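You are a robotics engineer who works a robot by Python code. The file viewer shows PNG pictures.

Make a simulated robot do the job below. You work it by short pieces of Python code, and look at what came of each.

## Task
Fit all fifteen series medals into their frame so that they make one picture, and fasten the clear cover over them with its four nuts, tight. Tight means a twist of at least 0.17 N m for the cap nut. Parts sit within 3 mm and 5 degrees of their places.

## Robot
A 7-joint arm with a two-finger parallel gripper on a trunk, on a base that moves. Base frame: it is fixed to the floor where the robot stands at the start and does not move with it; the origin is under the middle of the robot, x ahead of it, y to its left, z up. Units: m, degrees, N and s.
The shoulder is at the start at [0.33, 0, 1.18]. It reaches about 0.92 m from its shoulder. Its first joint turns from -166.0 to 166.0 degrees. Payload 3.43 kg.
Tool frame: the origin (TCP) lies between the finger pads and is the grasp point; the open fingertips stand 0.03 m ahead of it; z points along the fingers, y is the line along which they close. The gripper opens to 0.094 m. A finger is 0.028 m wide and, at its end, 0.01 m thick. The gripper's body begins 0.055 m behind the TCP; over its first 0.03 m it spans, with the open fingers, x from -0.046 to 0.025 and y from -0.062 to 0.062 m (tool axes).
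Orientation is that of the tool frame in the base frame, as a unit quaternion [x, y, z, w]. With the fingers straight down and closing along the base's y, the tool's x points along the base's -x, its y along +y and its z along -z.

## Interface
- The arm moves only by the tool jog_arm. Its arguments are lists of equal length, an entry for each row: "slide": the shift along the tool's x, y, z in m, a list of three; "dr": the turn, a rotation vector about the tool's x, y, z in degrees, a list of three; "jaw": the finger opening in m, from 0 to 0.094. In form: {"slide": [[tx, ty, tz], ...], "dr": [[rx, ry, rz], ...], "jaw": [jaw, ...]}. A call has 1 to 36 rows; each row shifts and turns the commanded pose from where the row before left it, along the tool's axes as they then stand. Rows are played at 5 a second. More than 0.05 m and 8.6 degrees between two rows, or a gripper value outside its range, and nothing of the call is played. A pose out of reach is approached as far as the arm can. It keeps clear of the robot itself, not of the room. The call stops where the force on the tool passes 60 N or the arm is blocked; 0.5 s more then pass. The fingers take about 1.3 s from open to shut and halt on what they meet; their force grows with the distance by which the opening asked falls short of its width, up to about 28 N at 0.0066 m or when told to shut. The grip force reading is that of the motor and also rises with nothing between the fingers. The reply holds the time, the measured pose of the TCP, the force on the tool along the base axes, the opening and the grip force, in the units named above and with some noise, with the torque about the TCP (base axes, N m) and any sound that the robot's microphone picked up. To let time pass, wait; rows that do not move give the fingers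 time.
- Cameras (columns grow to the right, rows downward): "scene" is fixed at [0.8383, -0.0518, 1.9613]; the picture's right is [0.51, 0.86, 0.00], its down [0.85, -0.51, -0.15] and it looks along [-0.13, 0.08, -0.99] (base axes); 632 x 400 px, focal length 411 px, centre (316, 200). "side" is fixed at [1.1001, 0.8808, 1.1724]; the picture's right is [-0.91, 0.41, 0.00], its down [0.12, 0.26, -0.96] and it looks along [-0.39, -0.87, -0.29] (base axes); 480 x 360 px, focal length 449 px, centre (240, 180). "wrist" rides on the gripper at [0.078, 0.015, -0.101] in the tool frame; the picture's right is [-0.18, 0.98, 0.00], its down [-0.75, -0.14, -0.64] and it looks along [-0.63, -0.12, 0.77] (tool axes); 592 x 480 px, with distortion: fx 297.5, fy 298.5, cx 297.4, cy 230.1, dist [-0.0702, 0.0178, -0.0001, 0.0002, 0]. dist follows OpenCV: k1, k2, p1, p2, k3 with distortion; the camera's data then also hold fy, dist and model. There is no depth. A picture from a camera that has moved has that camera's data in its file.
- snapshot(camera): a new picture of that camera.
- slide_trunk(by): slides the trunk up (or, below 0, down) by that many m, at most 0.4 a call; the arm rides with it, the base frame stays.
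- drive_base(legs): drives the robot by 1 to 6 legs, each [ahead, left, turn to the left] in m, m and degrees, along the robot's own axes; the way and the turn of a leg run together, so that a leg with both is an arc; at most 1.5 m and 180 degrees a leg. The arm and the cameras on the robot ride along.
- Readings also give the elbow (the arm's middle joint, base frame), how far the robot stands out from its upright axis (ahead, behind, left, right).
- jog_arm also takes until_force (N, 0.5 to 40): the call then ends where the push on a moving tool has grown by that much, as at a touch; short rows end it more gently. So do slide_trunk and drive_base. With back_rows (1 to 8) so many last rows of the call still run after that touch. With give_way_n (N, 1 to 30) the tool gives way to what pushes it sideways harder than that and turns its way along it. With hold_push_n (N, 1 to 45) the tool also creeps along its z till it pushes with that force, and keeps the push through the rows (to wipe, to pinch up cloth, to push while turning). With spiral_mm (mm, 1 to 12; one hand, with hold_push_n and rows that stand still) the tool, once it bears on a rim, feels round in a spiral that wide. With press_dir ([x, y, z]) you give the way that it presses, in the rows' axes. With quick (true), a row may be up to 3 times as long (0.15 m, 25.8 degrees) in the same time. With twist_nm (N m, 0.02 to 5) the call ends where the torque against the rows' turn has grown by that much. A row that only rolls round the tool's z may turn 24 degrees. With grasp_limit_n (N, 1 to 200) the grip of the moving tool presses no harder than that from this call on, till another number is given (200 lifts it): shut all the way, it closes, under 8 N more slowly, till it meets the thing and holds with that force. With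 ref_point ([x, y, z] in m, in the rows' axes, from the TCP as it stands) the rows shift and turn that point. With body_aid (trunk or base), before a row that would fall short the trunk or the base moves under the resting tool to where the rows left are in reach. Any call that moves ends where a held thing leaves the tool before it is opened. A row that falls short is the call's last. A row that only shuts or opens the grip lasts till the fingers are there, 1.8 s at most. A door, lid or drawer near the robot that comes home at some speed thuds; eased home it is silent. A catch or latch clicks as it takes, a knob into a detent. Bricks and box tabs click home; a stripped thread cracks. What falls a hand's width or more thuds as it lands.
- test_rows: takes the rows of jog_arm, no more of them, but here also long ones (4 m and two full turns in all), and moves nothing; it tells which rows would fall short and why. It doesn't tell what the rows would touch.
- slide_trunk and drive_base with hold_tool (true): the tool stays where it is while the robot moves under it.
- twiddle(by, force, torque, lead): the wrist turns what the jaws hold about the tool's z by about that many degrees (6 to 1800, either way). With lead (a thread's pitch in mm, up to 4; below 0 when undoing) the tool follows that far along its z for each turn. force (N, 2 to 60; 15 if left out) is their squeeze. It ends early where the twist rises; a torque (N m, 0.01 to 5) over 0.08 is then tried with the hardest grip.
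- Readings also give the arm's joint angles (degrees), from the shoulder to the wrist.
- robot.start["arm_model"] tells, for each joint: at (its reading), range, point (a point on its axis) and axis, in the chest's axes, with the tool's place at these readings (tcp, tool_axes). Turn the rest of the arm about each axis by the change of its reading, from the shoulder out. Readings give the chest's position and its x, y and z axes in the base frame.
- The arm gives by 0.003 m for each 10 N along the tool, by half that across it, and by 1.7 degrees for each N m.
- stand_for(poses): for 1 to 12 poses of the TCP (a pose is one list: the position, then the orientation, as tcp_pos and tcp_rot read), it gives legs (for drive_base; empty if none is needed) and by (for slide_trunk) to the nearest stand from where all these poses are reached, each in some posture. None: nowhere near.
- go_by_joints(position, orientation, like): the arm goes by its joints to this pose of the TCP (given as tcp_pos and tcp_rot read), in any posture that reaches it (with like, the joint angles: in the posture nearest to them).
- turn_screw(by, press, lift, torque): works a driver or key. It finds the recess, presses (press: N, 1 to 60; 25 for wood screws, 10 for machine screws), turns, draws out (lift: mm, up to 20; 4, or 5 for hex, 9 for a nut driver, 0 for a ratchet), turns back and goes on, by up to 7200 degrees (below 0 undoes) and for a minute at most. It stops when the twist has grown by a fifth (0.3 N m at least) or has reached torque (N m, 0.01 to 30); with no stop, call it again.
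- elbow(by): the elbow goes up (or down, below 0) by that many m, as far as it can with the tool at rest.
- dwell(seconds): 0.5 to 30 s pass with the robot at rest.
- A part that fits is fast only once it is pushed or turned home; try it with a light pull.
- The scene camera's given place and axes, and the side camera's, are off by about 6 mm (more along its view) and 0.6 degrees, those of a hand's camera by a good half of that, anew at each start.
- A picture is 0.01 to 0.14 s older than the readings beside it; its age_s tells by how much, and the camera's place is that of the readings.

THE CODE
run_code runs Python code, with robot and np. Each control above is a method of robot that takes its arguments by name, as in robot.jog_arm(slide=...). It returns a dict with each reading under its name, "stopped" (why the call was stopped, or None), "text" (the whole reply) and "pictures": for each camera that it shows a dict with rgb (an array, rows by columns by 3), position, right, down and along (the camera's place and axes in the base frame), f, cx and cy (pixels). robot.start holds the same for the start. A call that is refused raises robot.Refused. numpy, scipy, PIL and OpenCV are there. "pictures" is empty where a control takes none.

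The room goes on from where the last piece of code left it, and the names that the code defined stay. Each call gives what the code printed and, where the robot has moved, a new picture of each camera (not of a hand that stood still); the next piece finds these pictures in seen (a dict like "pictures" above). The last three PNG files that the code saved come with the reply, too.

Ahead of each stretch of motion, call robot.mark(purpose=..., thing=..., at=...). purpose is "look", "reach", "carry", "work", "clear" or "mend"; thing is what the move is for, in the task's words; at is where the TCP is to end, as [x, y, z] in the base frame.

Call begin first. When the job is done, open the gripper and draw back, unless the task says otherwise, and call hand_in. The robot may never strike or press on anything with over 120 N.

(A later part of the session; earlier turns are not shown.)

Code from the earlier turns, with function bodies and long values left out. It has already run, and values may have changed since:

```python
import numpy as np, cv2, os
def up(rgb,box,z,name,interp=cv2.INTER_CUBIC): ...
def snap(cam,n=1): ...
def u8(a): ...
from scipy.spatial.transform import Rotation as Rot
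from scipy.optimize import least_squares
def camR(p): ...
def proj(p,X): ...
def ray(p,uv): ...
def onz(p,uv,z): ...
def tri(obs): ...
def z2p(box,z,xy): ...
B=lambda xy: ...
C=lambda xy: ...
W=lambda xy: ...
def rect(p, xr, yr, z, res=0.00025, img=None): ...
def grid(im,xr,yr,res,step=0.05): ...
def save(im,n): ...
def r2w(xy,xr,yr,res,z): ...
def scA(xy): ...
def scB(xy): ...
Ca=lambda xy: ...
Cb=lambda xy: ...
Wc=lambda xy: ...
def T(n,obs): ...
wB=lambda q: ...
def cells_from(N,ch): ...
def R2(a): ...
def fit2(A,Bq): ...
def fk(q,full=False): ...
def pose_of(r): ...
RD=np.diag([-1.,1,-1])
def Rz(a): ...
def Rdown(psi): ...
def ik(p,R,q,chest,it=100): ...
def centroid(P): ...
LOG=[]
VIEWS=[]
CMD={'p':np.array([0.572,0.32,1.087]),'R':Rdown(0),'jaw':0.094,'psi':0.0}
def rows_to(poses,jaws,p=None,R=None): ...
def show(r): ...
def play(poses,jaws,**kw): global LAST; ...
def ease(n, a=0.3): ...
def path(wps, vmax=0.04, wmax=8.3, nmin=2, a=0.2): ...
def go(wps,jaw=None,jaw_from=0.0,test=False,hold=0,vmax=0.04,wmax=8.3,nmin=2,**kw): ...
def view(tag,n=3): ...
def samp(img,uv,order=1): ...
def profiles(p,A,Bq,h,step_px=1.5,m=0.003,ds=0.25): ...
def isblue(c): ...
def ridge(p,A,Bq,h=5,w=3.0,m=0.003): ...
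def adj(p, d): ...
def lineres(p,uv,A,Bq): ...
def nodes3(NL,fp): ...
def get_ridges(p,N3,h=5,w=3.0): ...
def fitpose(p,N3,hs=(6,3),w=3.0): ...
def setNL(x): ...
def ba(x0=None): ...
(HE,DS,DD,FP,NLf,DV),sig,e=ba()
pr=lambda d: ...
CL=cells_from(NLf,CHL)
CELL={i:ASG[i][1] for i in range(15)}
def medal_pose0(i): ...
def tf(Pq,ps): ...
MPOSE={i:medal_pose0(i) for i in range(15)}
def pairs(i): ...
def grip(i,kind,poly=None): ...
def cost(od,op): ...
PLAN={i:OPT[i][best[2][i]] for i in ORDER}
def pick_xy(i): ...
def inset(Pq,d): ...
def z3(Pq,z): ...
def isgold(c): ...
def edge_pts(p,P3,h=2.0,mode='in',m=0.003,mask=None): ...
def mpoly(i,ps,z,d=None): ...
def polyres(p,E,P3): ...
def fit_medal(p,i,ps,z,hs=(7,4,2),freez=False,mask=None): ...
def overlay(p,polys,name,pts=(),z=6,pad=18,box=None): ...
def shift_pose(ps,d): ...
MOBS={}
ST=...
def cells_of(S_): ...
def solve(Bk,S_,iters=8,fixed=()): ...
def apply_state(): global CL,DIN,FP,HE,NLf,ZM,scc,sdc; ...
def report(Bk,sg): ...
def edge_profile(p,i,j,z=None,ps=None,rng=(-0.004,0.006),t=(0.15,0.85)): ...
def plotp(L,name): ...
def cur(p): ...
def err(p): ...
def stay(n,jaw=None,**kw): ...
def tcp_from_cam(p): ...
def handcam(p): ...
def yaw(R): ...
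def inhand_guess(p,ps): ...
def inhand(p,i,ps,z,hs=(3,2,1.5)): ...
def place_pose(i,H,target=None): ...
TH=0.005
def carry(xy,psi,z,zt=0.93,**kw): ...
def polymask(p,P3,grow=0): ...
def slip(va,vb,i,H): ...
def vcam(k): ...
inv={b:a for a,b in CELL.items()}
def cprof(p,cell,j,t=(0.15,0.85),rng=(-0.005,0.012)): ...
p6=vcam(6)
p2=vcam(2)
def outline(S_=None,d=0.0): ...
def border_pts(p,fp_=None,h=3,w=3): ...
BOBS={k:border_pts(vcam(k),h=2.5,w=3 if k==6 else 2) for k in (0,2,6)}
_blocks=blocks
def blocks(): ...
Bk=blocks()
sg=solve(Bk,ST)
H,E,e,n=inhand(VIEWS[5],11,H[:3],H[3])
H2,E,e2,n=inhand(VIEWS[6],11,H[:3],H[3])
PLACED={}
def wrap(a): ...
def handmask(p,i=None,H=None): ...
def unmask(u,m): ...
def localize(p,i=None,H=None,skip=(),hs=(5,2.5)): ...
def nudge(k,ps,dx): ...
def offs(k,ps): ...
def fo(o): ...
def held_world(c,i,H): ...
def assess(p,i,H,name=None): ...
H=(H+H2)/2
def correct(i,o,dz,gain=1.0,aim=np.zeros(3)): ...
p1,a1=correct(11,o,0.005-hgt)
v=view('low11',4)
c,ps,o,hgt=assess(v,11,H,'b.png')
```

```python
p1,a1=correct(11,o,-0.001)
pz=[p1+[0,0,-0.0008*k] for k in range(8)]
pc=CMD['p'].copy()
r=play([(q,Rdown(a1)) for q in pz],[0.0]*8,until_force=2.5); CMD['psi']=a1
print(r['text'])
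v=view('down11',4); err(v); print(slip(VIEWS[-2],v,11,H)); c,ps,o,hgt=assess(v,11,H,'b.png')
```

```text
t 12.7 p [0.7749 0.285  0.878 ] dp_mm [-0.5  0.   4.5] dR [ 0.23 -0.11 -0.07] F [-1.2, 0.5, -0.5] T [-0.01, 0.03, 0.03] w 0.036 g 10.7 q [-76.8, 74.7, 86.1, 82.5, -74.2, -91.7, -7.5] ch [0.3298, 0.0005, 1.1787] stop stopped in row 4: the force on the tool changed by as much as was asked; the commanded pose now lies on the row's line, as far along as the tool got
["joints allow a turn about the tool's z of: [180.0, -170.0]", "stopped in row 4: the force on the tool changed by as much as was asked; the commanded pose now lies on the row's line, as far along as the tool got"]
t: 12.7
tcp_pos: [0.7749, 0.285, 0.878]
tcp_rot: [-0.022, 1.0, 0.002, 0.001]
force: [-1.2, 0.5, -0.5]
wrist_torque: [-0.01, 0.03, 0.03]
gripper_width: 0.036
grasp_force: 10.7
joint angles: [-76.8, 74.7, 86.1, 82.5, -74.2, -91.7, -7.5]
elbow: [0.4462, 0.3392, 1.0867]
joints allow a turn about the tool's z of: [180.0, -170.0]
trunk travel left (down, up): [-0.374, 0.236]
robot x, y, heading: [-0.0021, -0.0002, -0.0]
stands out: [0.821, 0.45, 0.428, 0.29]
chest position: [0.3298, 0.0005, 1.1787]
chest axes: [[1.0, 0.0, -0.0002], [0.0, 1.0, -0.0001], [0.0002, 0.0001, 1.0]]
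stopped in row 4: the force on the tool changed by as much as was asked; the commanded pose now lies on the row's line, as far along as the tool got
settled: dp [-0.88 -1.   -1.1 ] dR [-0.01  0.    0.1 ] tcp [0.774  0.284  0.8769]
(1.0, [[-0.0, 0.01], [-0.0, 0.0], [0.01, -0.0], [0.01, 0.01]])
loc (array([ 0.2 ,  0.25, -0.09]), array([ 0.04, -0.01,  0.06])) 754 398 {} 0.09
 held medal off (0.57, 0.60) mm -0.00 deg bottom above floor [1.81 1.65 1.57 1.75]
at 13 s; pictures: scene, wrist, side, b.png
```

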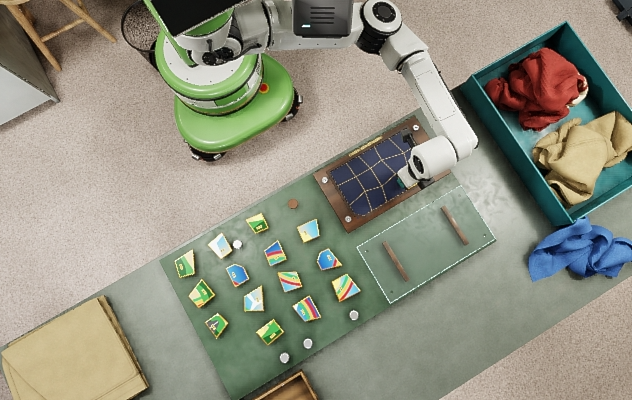

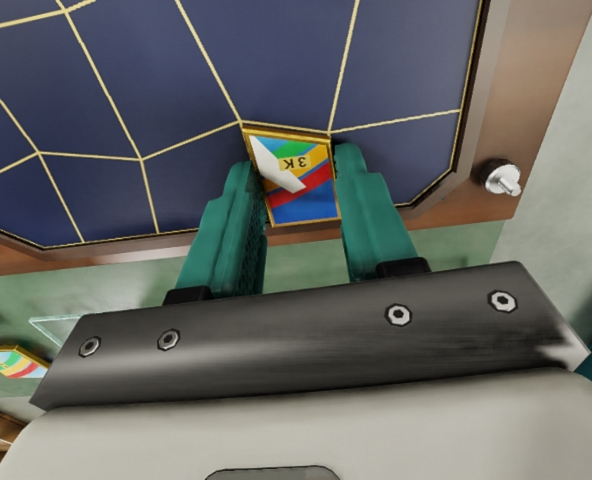

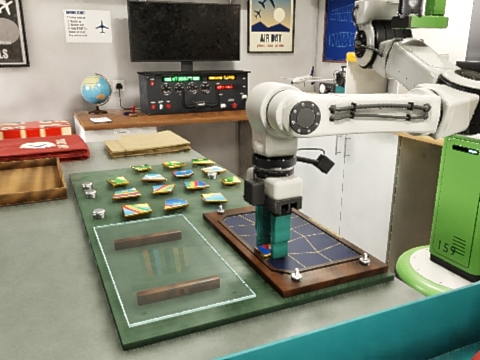

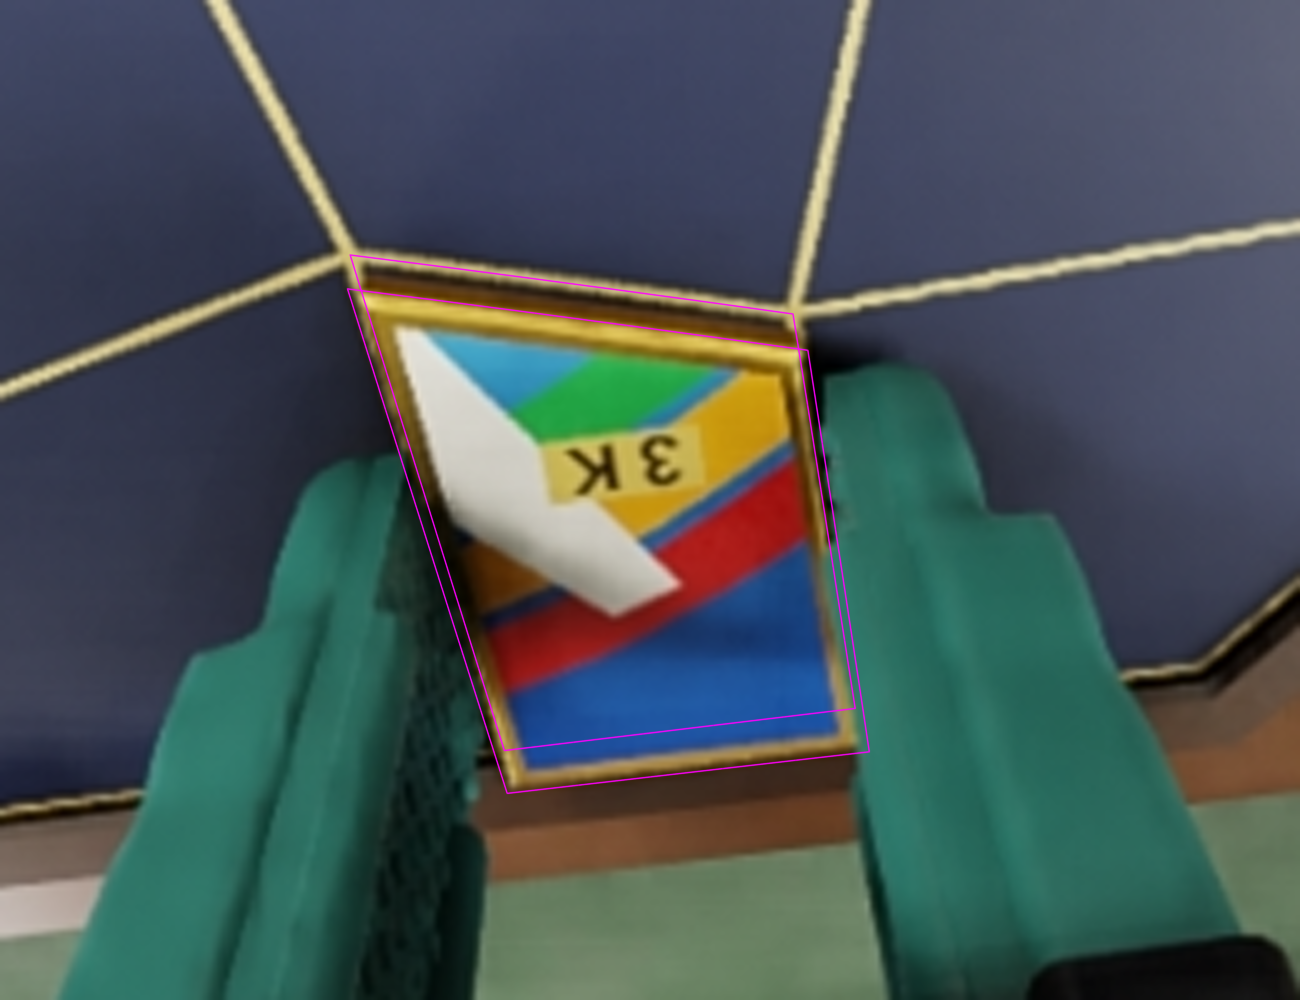

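```python
def true_tcp(c):
    hc=handcam(c); Rw=camR(c).T@camR(hc); return c['position']-Rw@hc['position'],Rw
CMD['R']=Rdown(a1); CMD['p']=np.r_[p1[:2],0.8772]; VIEWS[-1]['cmd']=dict(CMD)
for p in VIEWS[-3:]:
    c_,_=localize(p,11,H); t_,Rw=true_tcp(c_); print(p['tag'],np.round((t_-p['cmd']['p'])*1000,2),np.round(np.degrees(Rot.from_matrix(Rw@RD@p['cmd']['R'].T).as_rotvec()),2))
p1,a1=correct(11,o,-0.0015)
r=play([(p1,Rdown(a1))]*4,[0.0]*4); CMD['psi']=a1
v=view('down11b',4); err(v); print(slip(VIEWS[-2],v,11,H)); c,ps,o,hgt=assess(v,11,H,'b.png')
t_,Rw=true_tcp(c); print(np.round((t_-CMD['p'])*1000,2))
```

```text
over11 [-1.37 -1.09  0.31] [ 0.32 -0.09 -0.01]
low11 [-1.85 -1.42 -0.7 ] [ 0.26 -0.12 -0.02]
down11 [-1.26 -0.82 -0.11] [ 0.26 -0.07 -0.02]
t 13.5 p [0.7742 0.2845 0.8781] dp_mm [-0.6  0.1  2.4] dR [ 0.23 -0.11  0.16] F [-4.0, 0.3, 1.1] T [-0.02, 0.09, 0.02] w 0.036 g 10.2 q [-76.7, 74.7, 86.1, 82.4, -74.1, -91.8, -7.5] ch [0.3297, 0.0005, 1.1787] stop None
['mean force: [-3.11, 0.39, 1.15]', "joints allow a turn about the tool's z of: [180.0, -170.0]"]
settled: dp [-0.4  -1.19 -0.15] dR [ 0.35 -0.09  0.09] tcp [0.7744 0.2832 0.8756]
(1.0, [[0.02, -0.0], [0.02, -0.01], [0.03, -0.01], [0.03, -0.0]])
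loc (array([ 1.02,  0.33, -0.7 ]), array([ 0.08, -0.08, -0.03])) 754 408 {} 0.09
 held medal off (0.62, 0.51) mm 0.08 deg bottom above floor [0.92 0.73 0.72 0.9 ]
[-0.61 -0.32  0.51]
at 14 s; pictures: scene, wrist, side, b.png
```

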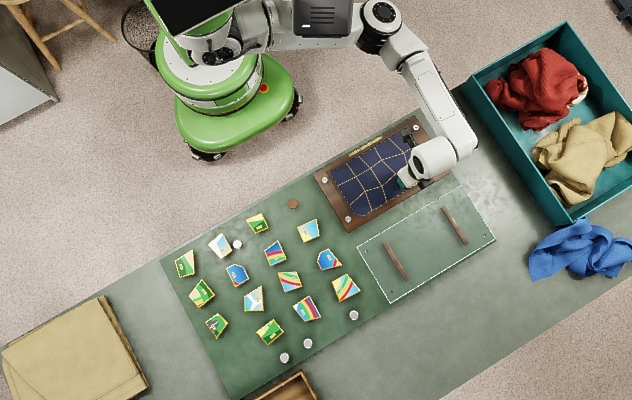

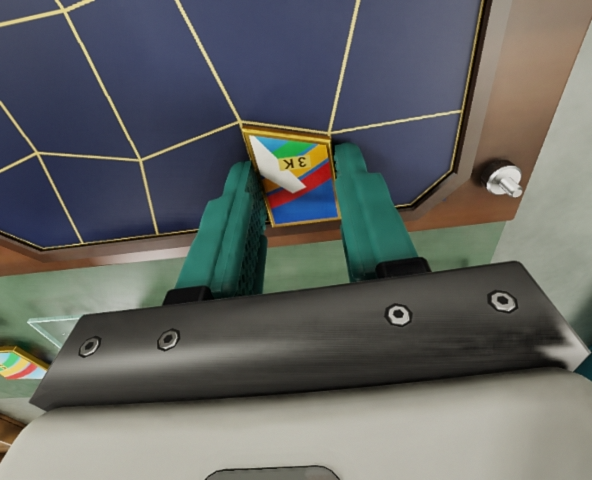

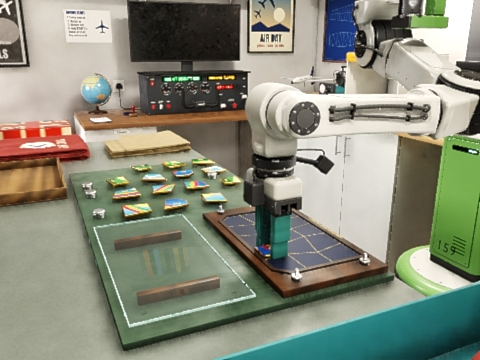

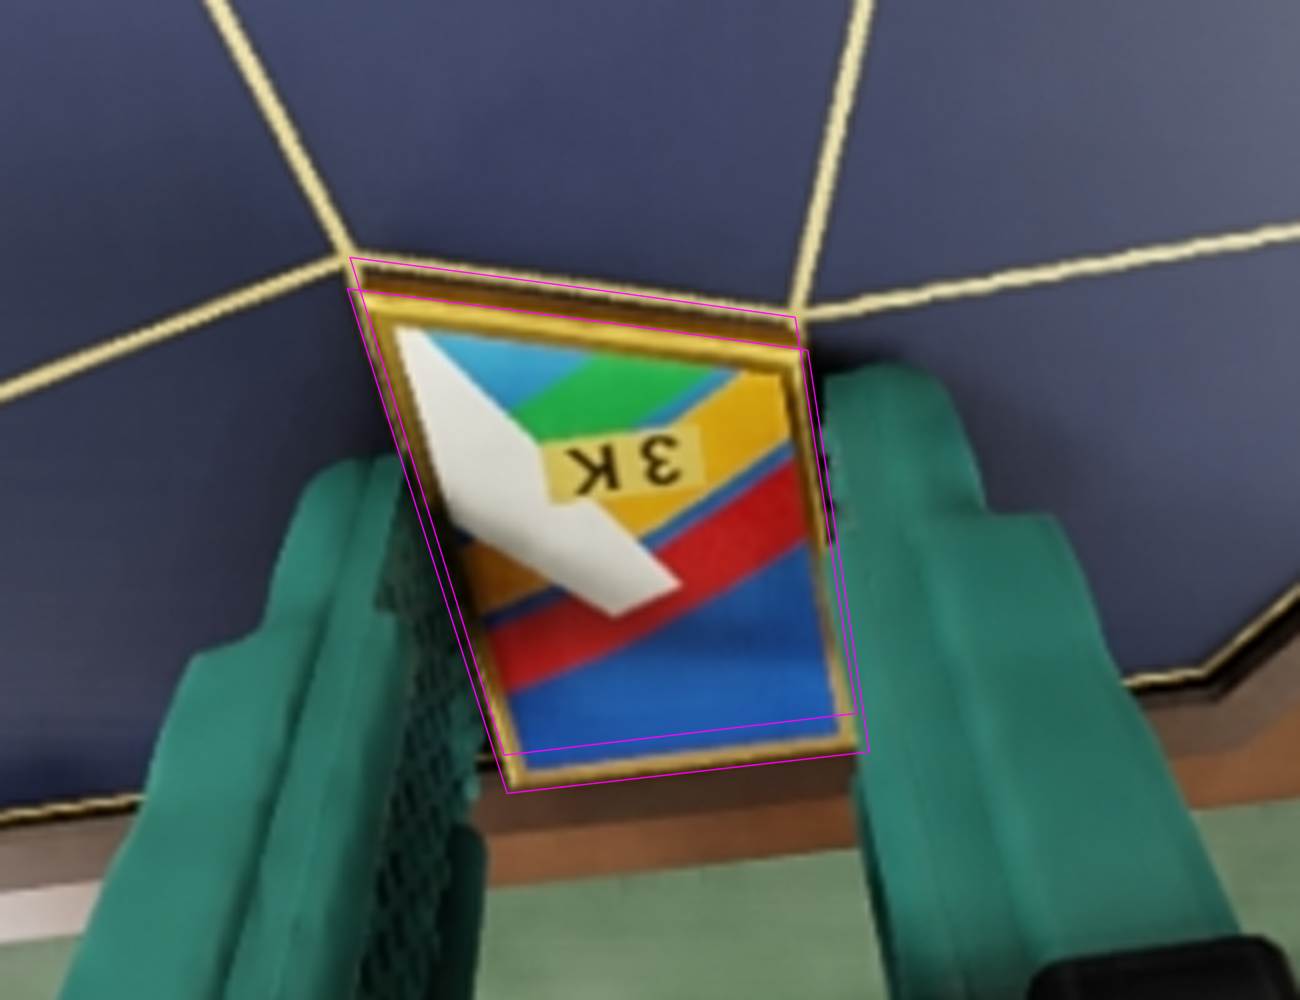

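```python
p1=CMD['p']+[-0.0009,-0.0006,-0.0003]
r=play([(p1,Rdown(a1))]*3,[0.0]*3)
v=view('down11c',4); err(v); print(slip(VIEWS[-2],v,11,H)); c,ps,o,hgt=assess(v,11,H)
t_,Rw=true_tcp(c); print(np.round((t_-CMD['p'])*1000,2))
```

```text
t 14.2 p [0.7742 0.2817 0.8768] dp_mm [ 0.3 -2.1  1.4] dR [ 0.12 -0.11 -0.07] F [0.8, 0.2, 1.8] T [-0.04, 0.03, 0.04] w 0.036 g 10.7 q [-76.9, 74.6, 86.1, 82.9, -74.0, -91.7, -7.8] ch [0.3299, 0.0004, 1.1787] stop None
['mean force: [0.57, 0.1, 1.48]', "joints allow a turn about the tool's z of: [180.0, -170.0]"]
settled: dp [-1.06 -1.47  0.81] dR [ 0.18 -0.19 -0.04] tcp [0.7728 0.2823 0.8762]
(1.0, [[-0.02, 0.01], [-0.02, 0.0], [-0.01, -0.0], [-0.01, 0.01]])
loc (array([0.07, 0.67, 0.43]), array([0.07, 0.04, 0.02])) 766 407 {} 0.09
 held medal off (0.01, -1.19) mm -0.01 deg bottom above floor [0.97 0.81 0.69 0.86]
[-0.37 -1.4   0.83]
at 14 s; pictures: scene, wrist, side
```

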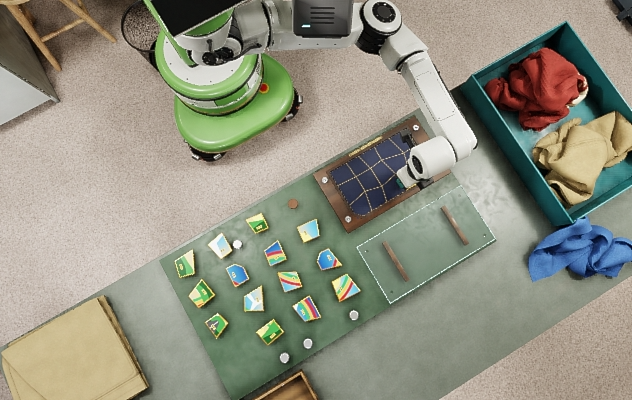

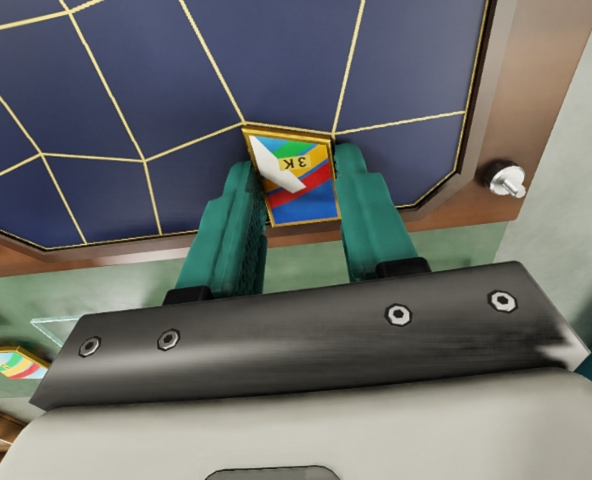

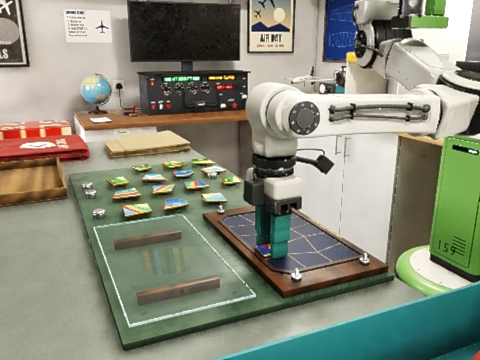

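```python
v=view('down11c',8); VIEWS.pop(-2)
c,info=localize(v,11,H)
plotp([('floor e2',edge_profile(c,11,2,FP[3],FP[:3],rng=(-0.007,0.002),t=(0.15,0.85))),('floor e2 a',edge_profile(c,11,2,FP[3],FP[:3],rng=(-0.007,0.002),t=(0.1,0.4))),('floor e2 b',edge_profile(c,11,2,FP[3],FP[:3],rng=(-0.007,0.002),t=(0.6,0.9)))],'a.png')
up(u8(v['avg']),(230,105,350,165),12,'b.png',cv2.INTER_LANCZOS4)
for z in (0.004,0.005,0.006,0.007):
    x,E,e,n=fit_medal(c,11,ps,FP[3]+z,hs=(2,1.5)); print(z,fo(offs(11,x[:3])),e)
p=snap('side',3); up(u8(p['avg']),(230,220,310,280),14,'c.png',cv2.INTER_LANCZOS4)
```

```text
0.004 (0.63, -1.50) mm 0.09 deg 0.2084038451581989
0.005 (0.29, -1.28) mm -0.02 deg 0.19509240155011004
0.006 (-0.12, -1.15) mm -0.18 deg 0.10462138449434817
0.007 (-0.64, -1.03) mm -0.06 deg 0.20938065188077004
at 14 s; pictures: a.png, b.png, c.png
```

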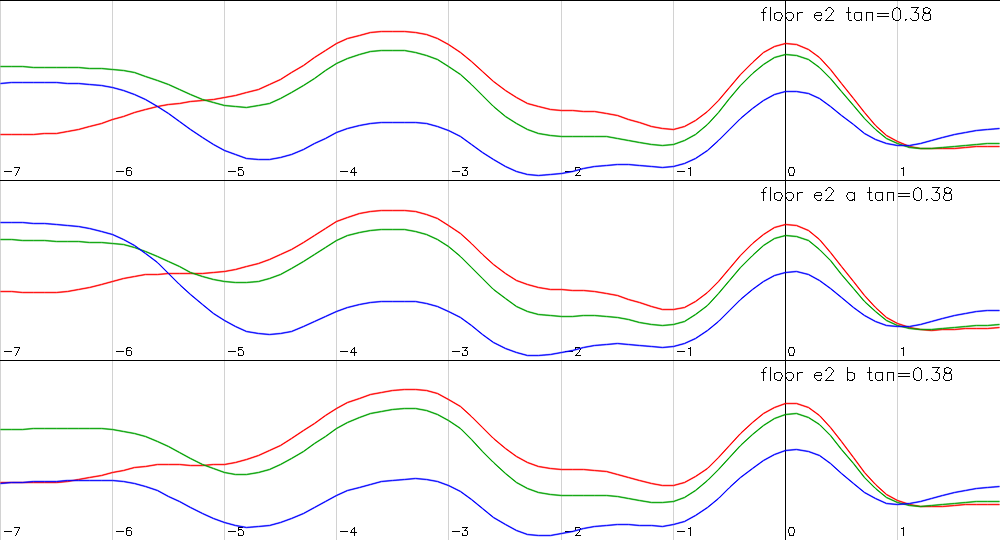

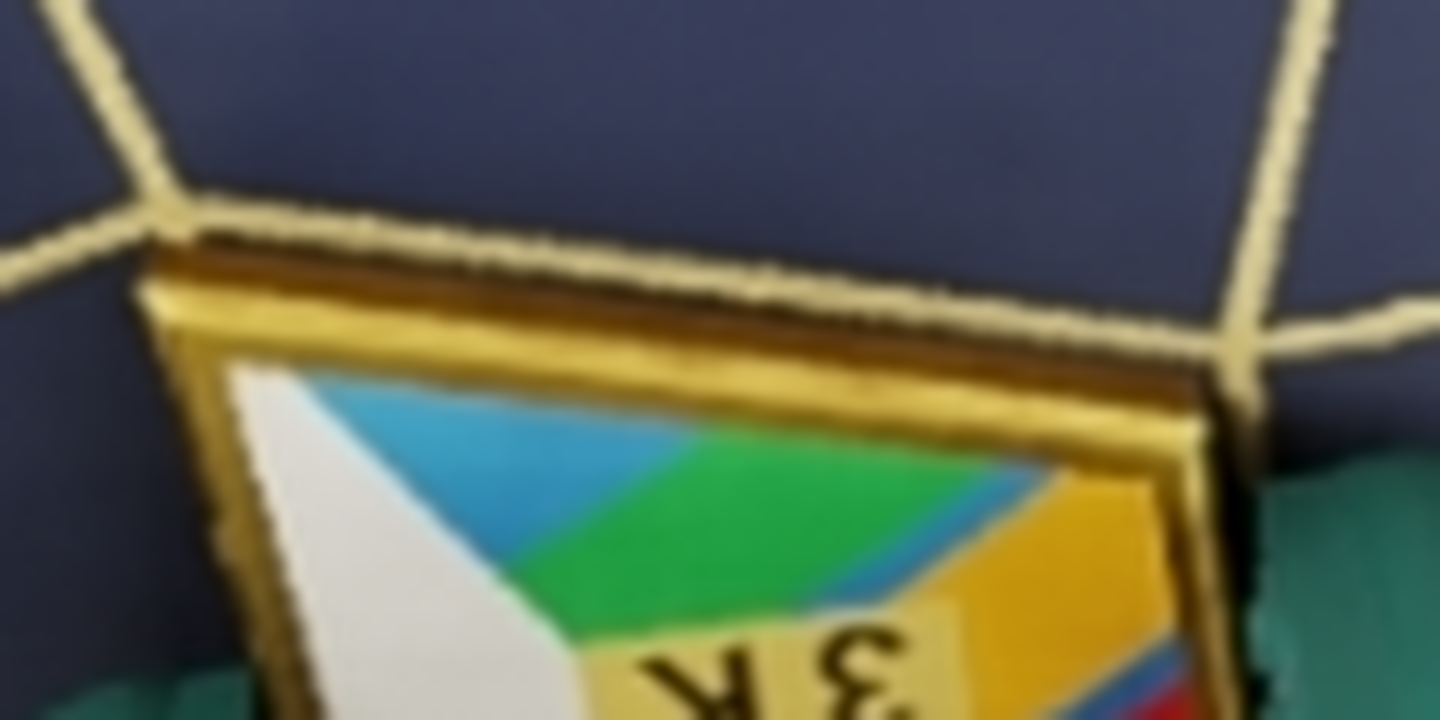

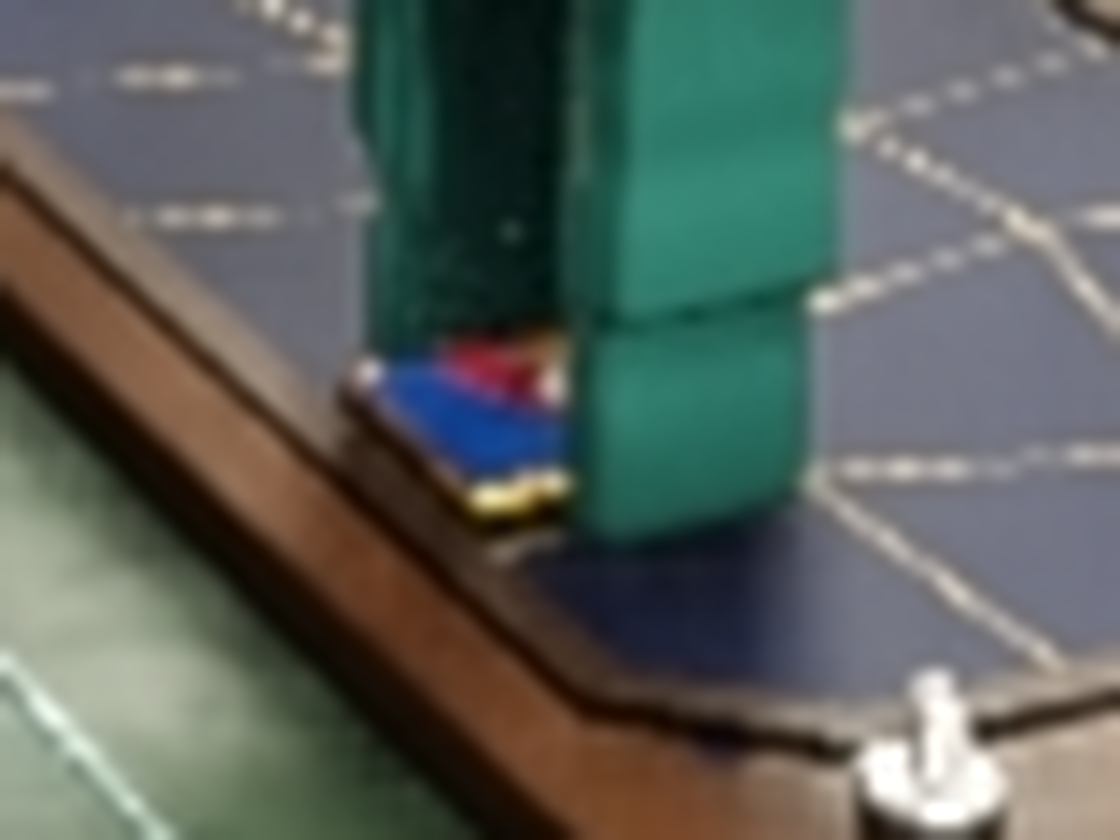

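```python
TH=0.0059
p1=CMD['p']+[0.0001,0.0010,0.0006]
r=play([(p1,Rdown(a1))]*3,[0.0]*3)
v=view('down11d',4); err(v); print(slip(VIEWS[-2],v,11,H)); c,ps,o,hgt=assess(v,11,H)
t_,Rw=true_tcp(c); print(np.round((t_-CMD['p'])*1000,2))
```

```text
t 14.9 p [0.773  0.2833 0.877 ] dp_mm [-1.  -1.5  1. ] dR [ 0.11  0.   -0.07] F [0.0, -0.5, -1.6] T [0.0, 0.03, 0.01] w 0.036 g 10.4 q [-76.9, 74.6, 86.0, 82.6, -74.1, -91.8, -7.5] ch [0.3298, 0.0004, 1.1787] stop None
['mean force: [-0.2, -0.47, 1.1]', "joints allow a turn about the tool's z of: [180.0, -170.0]"]
settled: dp [-0.48 -1.6   0.2 ] dR [ 0.13  0.05 -0.01] tcp [0.7735 0.2832 0.8762]
(1.0, [[-0.01, 0.02], [-0.01, 0.01], [-0.01, 0.01], [-0.01, 0.02]])
loc (array([ 0.47, -0.46, -0.27]), array([-0.02,  0.01,  0.01])) 769 405 {} 0.1
 held medal off (-0.47, 0.13) mm 0.01 deg bottom above floor [-0.1  -0.2  -0.18 -0.09]
[-0.89 -1.05  0.15]
at 15 s; pictures: scene, wrist, side
```

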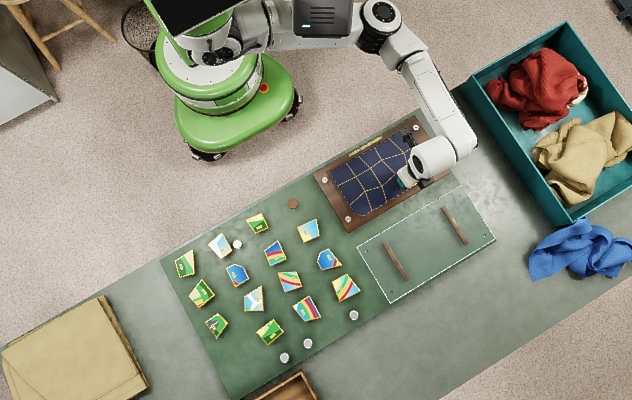

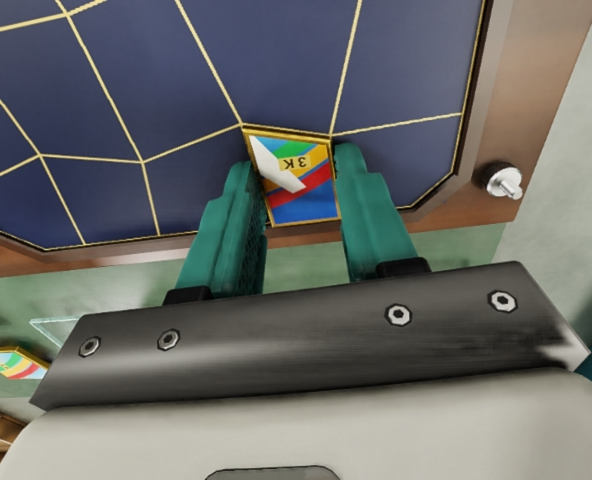

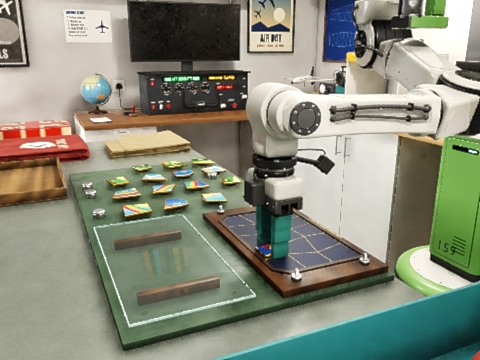

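```python
a_,b_=VIEWS[4],VIEWS[5]
ca=adj(a_,HE); cb=dict(ca); cb['avg']=b_['avg']
xa=fit_medal(ca,7,MPOSE[7],ZM,hs=(3,2,1.5))[0]; xb=fit_medal(cb,7,MPOSE[7],ZM,hs=(3,2,1.5))[0]
c7=centroid(CL[CELL[7]]); print((tf(c7,xa[:3])-tf(c7,xb[:3]))*1000,np.degrees(xa[2]-xb[2]))
for cm,r_ in LOG:
    pp,R=fk(np.radians(r_['joint angles'])); print(r_['t'],np.round((pp+np.array(r_['chest position'])-cm['p'])*1000,1),np.round((np.array(r_['tcp_pos'])-cm['p'])*1000,1),r_['elbow'])
```

```text
[-0.09802893 -0.06367576] 0.025611720181377584
1.3 [-0.3 -2.2  3.1] [-0.2 -2.7  2.9] [0.33, 0.3714, 1.1767]
3.8 [-1.7 -1.4  2.2] [-1.9 -2.3  0.5] [0.5581, 0.2856, 1.1013]
4.9 [-0.2 -0.7  1. ] [ 0.6 -0.9 -0.5] [0.5478, 0.2877, 1.0747]
6.5 [-0.4 -1.2  1.8] [ 0.3 -0.8  0. ] [0.5478, 0.2877, 1.0747]
10.3 [-1.6 -0.2  2.5] [-1.5 -1.5  2. ] [0.448, 0.3459, 1.0885]
11.3 [-2.4 -0.4  1.1] [-1.4 -1.4  0.3] [0.4467, 0.3421, 1.084]
12.7 [-1.7 -0.4  4.9] [-0.5  0.   4.5] [0.4462, 0.3392, 1.0867]
13.5 [-1.1  0.4  2.4] [-0.6  0.1  2.4] [0.4487, 0.3408, 1.0837]
14.2 [-0.7 -0.5  2.7] [ 0.3 -2.1  1.4] [0.4475, 0.34, 1.0817]
14.9 [-0.9 -0.1  2.3] [-1.  -1.5  1. ] [0.4482, 0.3385, 1.0838]
at 15 s; pictures: none, as the robot has not moved
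```

```python
def release(i,H,ps,extra=0.008):
    robot.mark(purpose='clear',thing='medal %d'%i,at=[float(a) for a in CMD['p']+[0,0,0.03]])
    r=stay(1,round(LAST['gripper_width']+extra,4))
    v=view('rel%d'%i,3); c,info=localize(v,i,H)
    x,E,e,n=fit_medal(c,i,ps,FP[3]+TH,hs=(4,2,1.5)); xz,_,ez,_=fit_medal(c,i,x[:3],FP[3]+TH,hs=(2,1.5),freez=True)
    print('released: off',fo(offs(i,x[:3])),'res',round(e,2),n,'| free z: dz',round((xz[3]-FP[3]-TH)*1000,2),round(ez,2))
    PLACED[i]=x[:3]; POBS[len(VIEWS)-1]=(c,info,{i:E})
    return c,x,E
POBS={}
def to_pick(i,zh=0.905,zt=0.93,jaw_extra=0.016):
    xy,a,wd=pick_xy(i); p0=CMD['p']; a0=CMD['psi']; d=np.r_[xy-p0[:2],0]; L=np.linalg.norm(d); f1=min(0.25,0.035/L)
    robot.mark(purpose='reach',thing='medal %d'%i,at=[float(xy[0]),float(xy[1]),0.871])
    w=[(p0+[0,0,0.014],a0),(np.r_[(p0+d*f1)[:2],zt-0.008],a0+(a-a0)*f1*0.7),(np.r_[(p0+d*0.5)[:2],zt+0.008],(a0+a)/2),(np.r_[(p0+d*(1-f1))[:2],zt-0.002],a-(a-a0)*f1*0.6),(np.r_[xy,zh],a)]
    return go(w,jaw=round(wd+jaw_extra,3),jaw_from=0.3,vmax=0.038)
c,x,E=release(11,H,ps)
overlay(c,[mpoly(11,x[:3],x[3])],'a.png',E.values(),pad=40);
r=to_pick(1)
v=view('hover1',3); err(v); vc=adj(v,HE)
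x,E,e,n=fit_medal(vc,1,MPOSE[1],ZM,hs=(6,3,2,1.5)); print(fo(np.r_[tf(centroid(CL[CELL[1]]),x[:3])-tf(centroid(CL[CELL[1]]),MPOSE[1]),x[2]-MPOSE[1][2]]),e,n)
overlay(vc,[mpoly(1,x[:3],x[3])],'b.png',E.values(),pad=40);
```

```text
t 15.7 p [0.7733 0.2835 0.8767] dp_mm [-0.7 -1.3  0.7] dR [ 0.    0.   -0.07] F [0.0, 1.4, -0.2] T [-0.04, 0.0, 0.02] w 0.0443 g 0.0 q [-76.9, 74.5, 86.0, 82.5, -74.1, -91.8, -7.4] ch [0.3298, 0.0005, 1.1787] stop None
['mean force: [0.19, -0.03, -0.04]', "joints allow a turn about the tool's z of: [180.0, -170.0]"]
released: off (-0.42, 0.44) mm -0.02 deg res 0.11 [42, 48, 49, 34] | free z: dz 0.19 0.11
t 19.2 p [ 0.9423 -0.1325  0.9056] dp_mm [-0.7 -1.6  0.6] dR [ 0.    0.   -0.07] F [0.2, -0.3, 0.3] T [0.01, 0.0, -0.02] w 0.0659 g 0.1 q [-18.2, 78.2, 78.6, 54.5, -73.7, -92.2, -38.9] ch [0.331, -0.0009, 1.177] stop None
["joints allow a turn about the tool's z of: [210.0, -130.0]"]
settled: dp [-1.43 -1.82 -0.16] dR [ 0.12 -0.05 -0.05] tcp [ 0.9416 -0.1327  0.9048]
(-0.86, -0.59) mm 0.35 deg 0.12751286489613595 [69, 34, 56, 55]
at 19 s; pictures: scene, wrist, side, a.png, b.png
```

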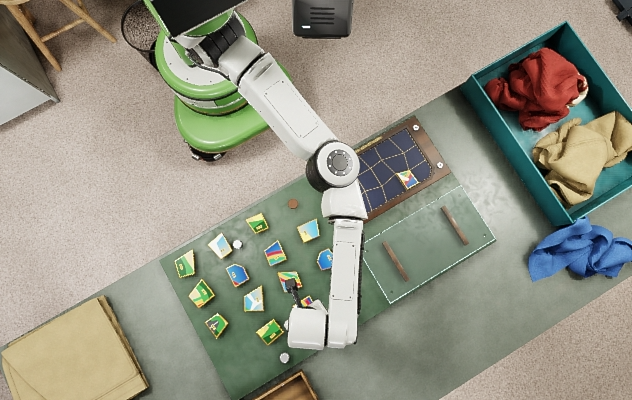

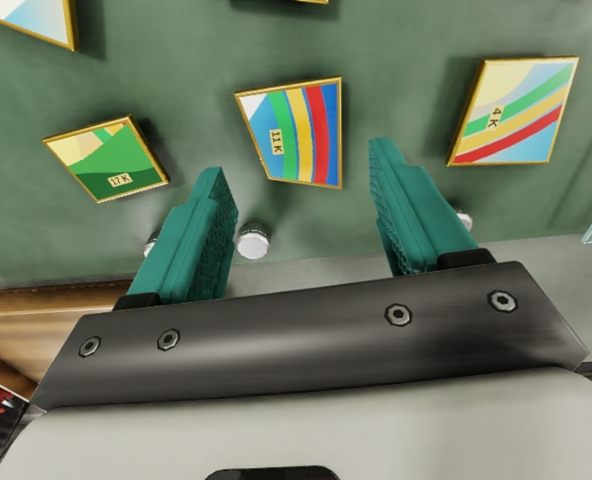

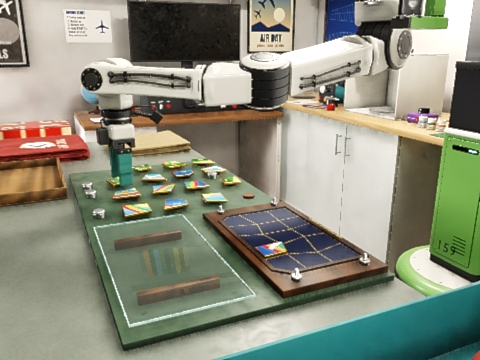

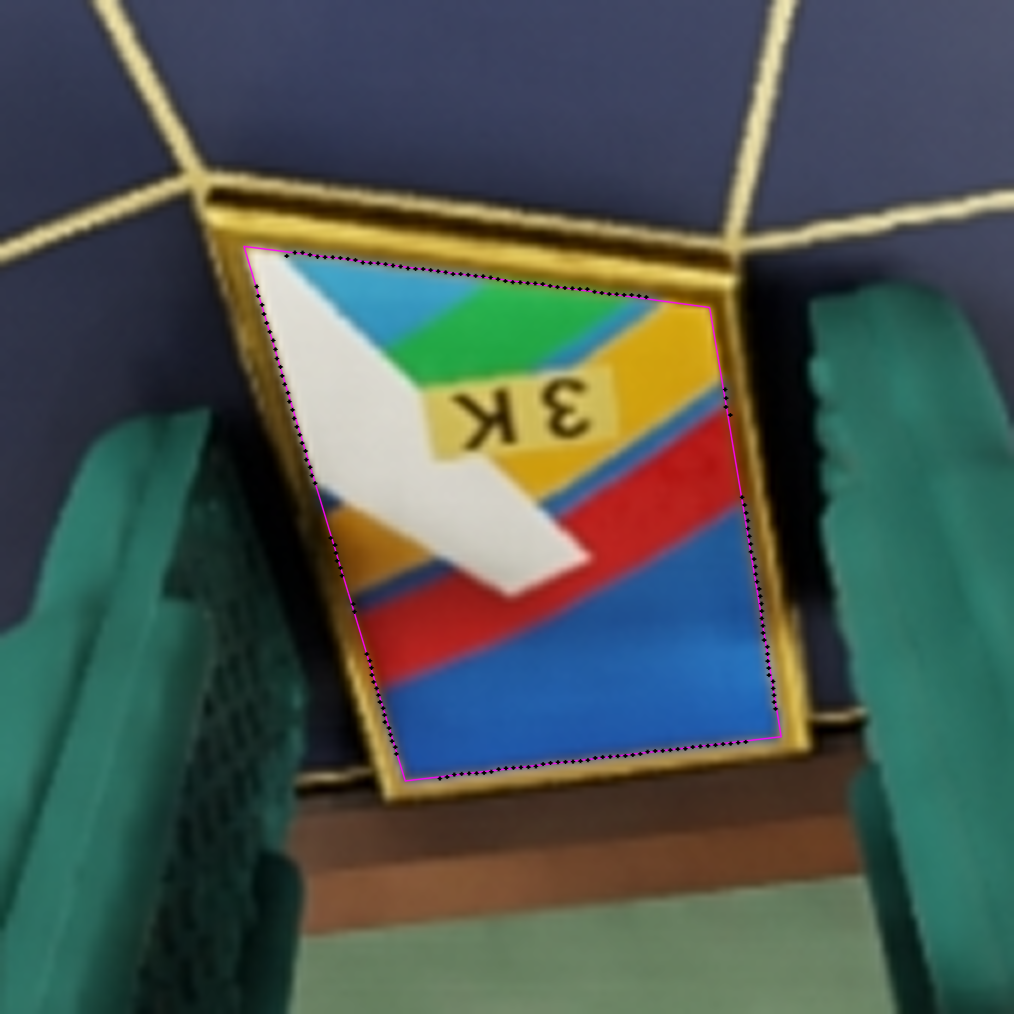

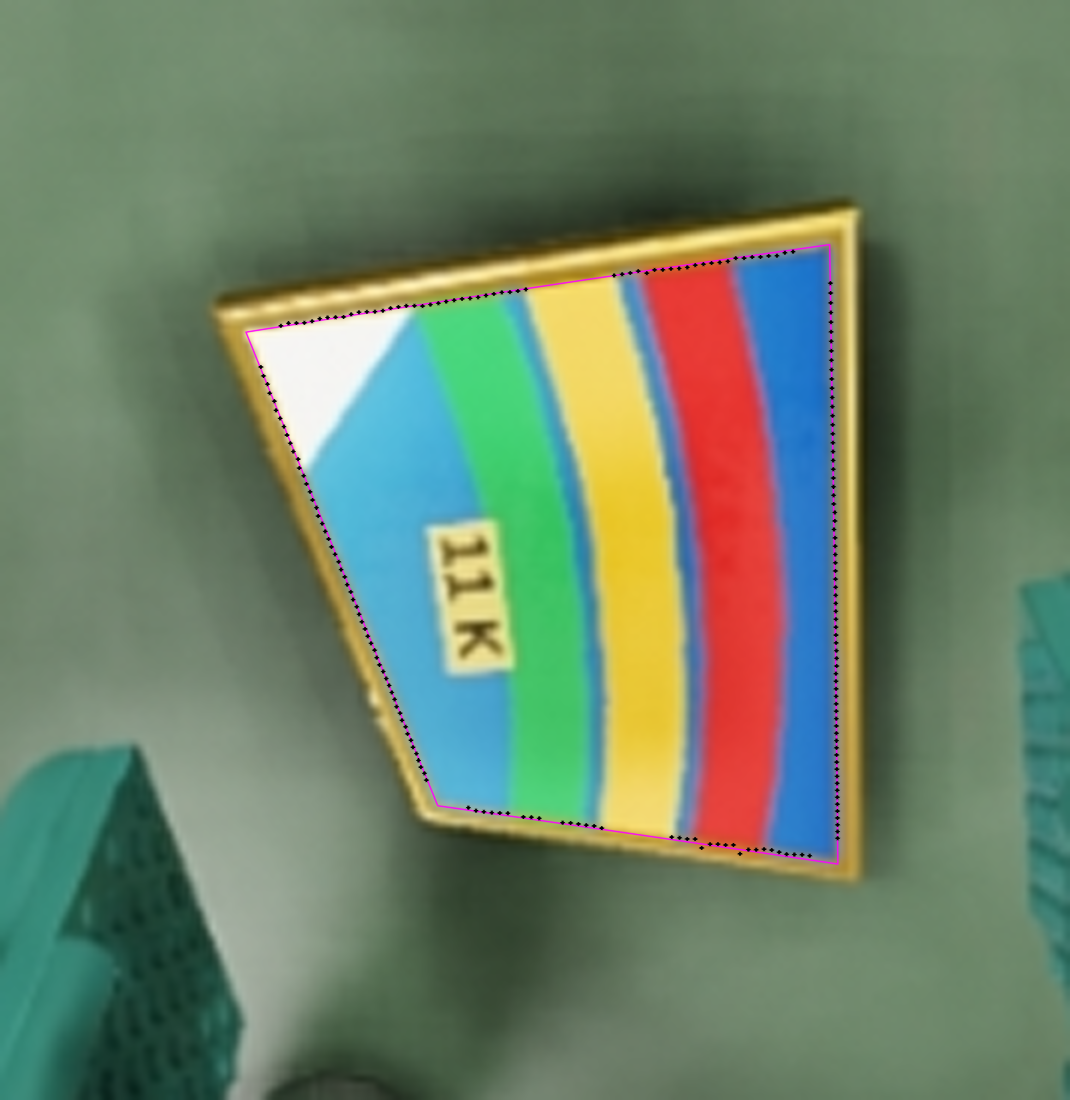

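```python
CMD['p']=CMD['p']+[-0.0008,-0.0011,0]
def grip(i,kind,poly=None):
    c=CL[CELL[i]] if poly is None else poly; n=len(c); a,b=pairs(i)[kind]
    ea=c[(a+1)%n]-c[a]; eb=c[b]-c[(b+1)%n]; ea=ea/np.linalg.norm(ea); eb=eb/np.linalg.norm(eb)
    u=ea+eb; u/=np.linalg.norm(u); nn=np.array([-u[1],u[0]]); al=np.degrees(np.arccos(np.clip(ea@eb,-1,1)))
    g=centroid(c)
    def hit(P_,e,s_):
        t=(s_-(P_-g)@u)/(e@u); return (P_+e*t-g)@nn
    wd=lambda s_:abs(hit(c[a],ea,s_)-hit(c[b],eb,s_))
    sgn=np.sign(wd(0.01)-wd(-0.01)); s0=-sgn*min(0.011,max(0,al-1.5)*0.0016)
    sp=s0+sgn*0.014
    mid=(hit(c[a],ea,sp)+hit(c[b],eb,sp))/2
    return g+u*s0+nn*mid, np.degrees(np.arctan2(nn[1],nn[0]))-90, wd(sp), al
MOBS[len(VIEWS)-1,1]=E; MPOSE[1]=x[:3]; TAKEN={11}
def neighbours_fit(p,skip=()):
    c=adj(p,HE); m=handmask(p); out={}
    for k in range(15):
        if k in TAKEN or k in skip: continue
        P3=mpoly(k,MPOSE[k],ZM)
        if ((P3-c['position'])@camR(c)[2]<0.03).any(): continue
        uv=proj(c,P3)
        if uv.min()<2 or uv[:,0].max()>589 or uv[:,1].max()>290 or np.linalg.norm(P3.mean(0)-c['position'])>0.25: continue
        x,E,e,n=fit_medal(c,k,MPOSE[k],ZM,hs=(5,3,2,1.5),mask=m)
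        if sum(a>10 for a in n)>=3 and e<0.25:
            out[k]=(x,E); cc=centroid(CL[CELL[k]]); print('  seen',k,fo(np.r_[tf(cc,x[:3])-tf(cc,MPOSE[k]),x[2]-MPOSE[k][2]]),round(e,2),n)
    return out
def note_view():
    k_=len(VIEWS)-1; nb=neighbours_fit(VIEWS[k_])
    for k,(x,E) in nb.items(): MOBS[k_,k]=E; MPOSE[k]=x[:3]
    return nb
note_view()
DEPTH=0.0032; ZT=ST['fing'][0]
def at_grasp(i):
    v=view('grasp%d'%i,3); err(v); vc=adj(v,HE)
    x,E,e,n=fit_medal(vc,i,MPOSE[i],ZM,hs=(6,3,2,1.5),freez=True); MOBS[len(VIEWS)-1,i]=E
    for k,(xx,EE) in neighbours_fit(v,skip=(i,)).items(): MOBS[len(VIEWS)-1,k]=EE; MPOSE[k]=xx[:3]
    pp,R=tcp_from_cam(v); Hh,E,e,n=inhand(v,i,inhand_guess(v,x[:3]),x[3]-pp[2])
    g,ps_,wd,al=grip(i,PLAN[i][0]); 
    print('before closing: grip point in hand',np.round(tf(g,Hh[:3])*1000,1),'turn',round((ps_+np.degrees(Hh[2])+90)%180-90,1),'depth by size',round((ZT+Hh[3])*1000,2),'by reading',round((ZT+ZM-pp[2])*1000,2),'by cmd',round((ZT+ZM-CMD['p'][2])*1000,2),round(e,2),n)
    return v,Hh
def close_on(i,Hh,name='a.png'):
    r=stay(1,0.0,grasp_limit_n=12); TAKEN.add(i)
    v=view('held%d'%i,3); hc=handcam(v); best=None
    for da in (0,-0.05,0.05,-0.1,0.1):
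        x,E,e,n=fit_medal(hc,i,nudge(i,Hh[:3],[0,0,da]),Hh[3],hs=(6,3,2,1.5))
        sc_=(np.abs(polyres(hc,E,mpoly(i,x[:3],x[3])))<0.4).sum()
        if best is None or sc_>best[0]: best=(sc_,x)
    H,E,e,n=inhand(v,i,best[1][:3],Hh[3],hs=(2,1.5)); cc=centroid(CL[CELL[i]])
    print('held: moved',fo(np.r_[tf(cc,H[:3])-tf(cc,Hh[:3]),H[2]-Hh[2]]),'depth',round((ZT+H[3])*1000,2),round(e,2),n)
    if name: overlay(hc,[mpoly(i,H[:3],H[3])],name,E.values(),pad=35,z=4)
    return v,H
xy,a,wd=pick_xy(1)
r=go([(np.r_[xy,ZM-DEPTH+ZT],a)],vmax=0.015)
v,Hh=at_grasp(1)
if 0.0024<ZT+Hh[3]<0.0042: v,H=close_on(1,Hh)
```

```text
seen 0 (-0.12, -0.09) mm -0.61 deg 0.14 [43, 55, 12, 8]
  seen 1 (-0.00, -0.00) mm -0.00 deg 0.13 [69, 34, 56, 55]
  seen 2 (-0.58, -0.44) mm -0.95 deg 0.16 [10, 45, 45, 27]
t 20.1 p [ 0.9447 -0.1322  0.8714] dp_mm [-0.5 -1.   0.4] dR [ 0.12 -0.11  0.16] F [-0.6, 0.3, 0.4] T [-0.02, -0.02, 0.02] w 0.0659 g 0.0 q [-17.3, 75.8, 80.2, 51.5, -72.7, -88.6, -37.8] ch [0.3306, 0.0005, 1.1809] stop None
["joints allow a turn about the tool's z of: [210.0, -140.0]"]
settled: dp [-0.84 -3.23  0.78] dR [ 0.1  -0.13  0.07] tcp [ 0.9443 -0.1344  0.8718]
before closing: grip point in hand [0.1 1.2] turn -0.0 depth by size 3.71 by reading 2.42 by cmd 3.2 0.18 [80, 37, 67, 67]
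t 22.1 p [ 0.9446 -0.1326  0.871 ] dp_mm [-0.6 -1.4  0. ] dR [ 0.12 -0.11  0.16] F [0.0, 0.3, 0.1] T [-0.03, 0.0, 0.03] w 0.0479 g 10.6 q [-17.2, 75.7, 80.1, 51.5, -72.7, -88.6, -37.8] ch [0.3306, 0.0005, 1.1809] stop None
['mean force: [0.09, 0.03, -0.25]', "joints allow a turn about the tool's z of: [210.0, -140.0]"]
held: moved (0.00, -1.37) mm 0.04 deg depth 4.18 0.21 [78, 41, 35, 67]
at 22 s; pictures: scene, wrist, side, a.png
```

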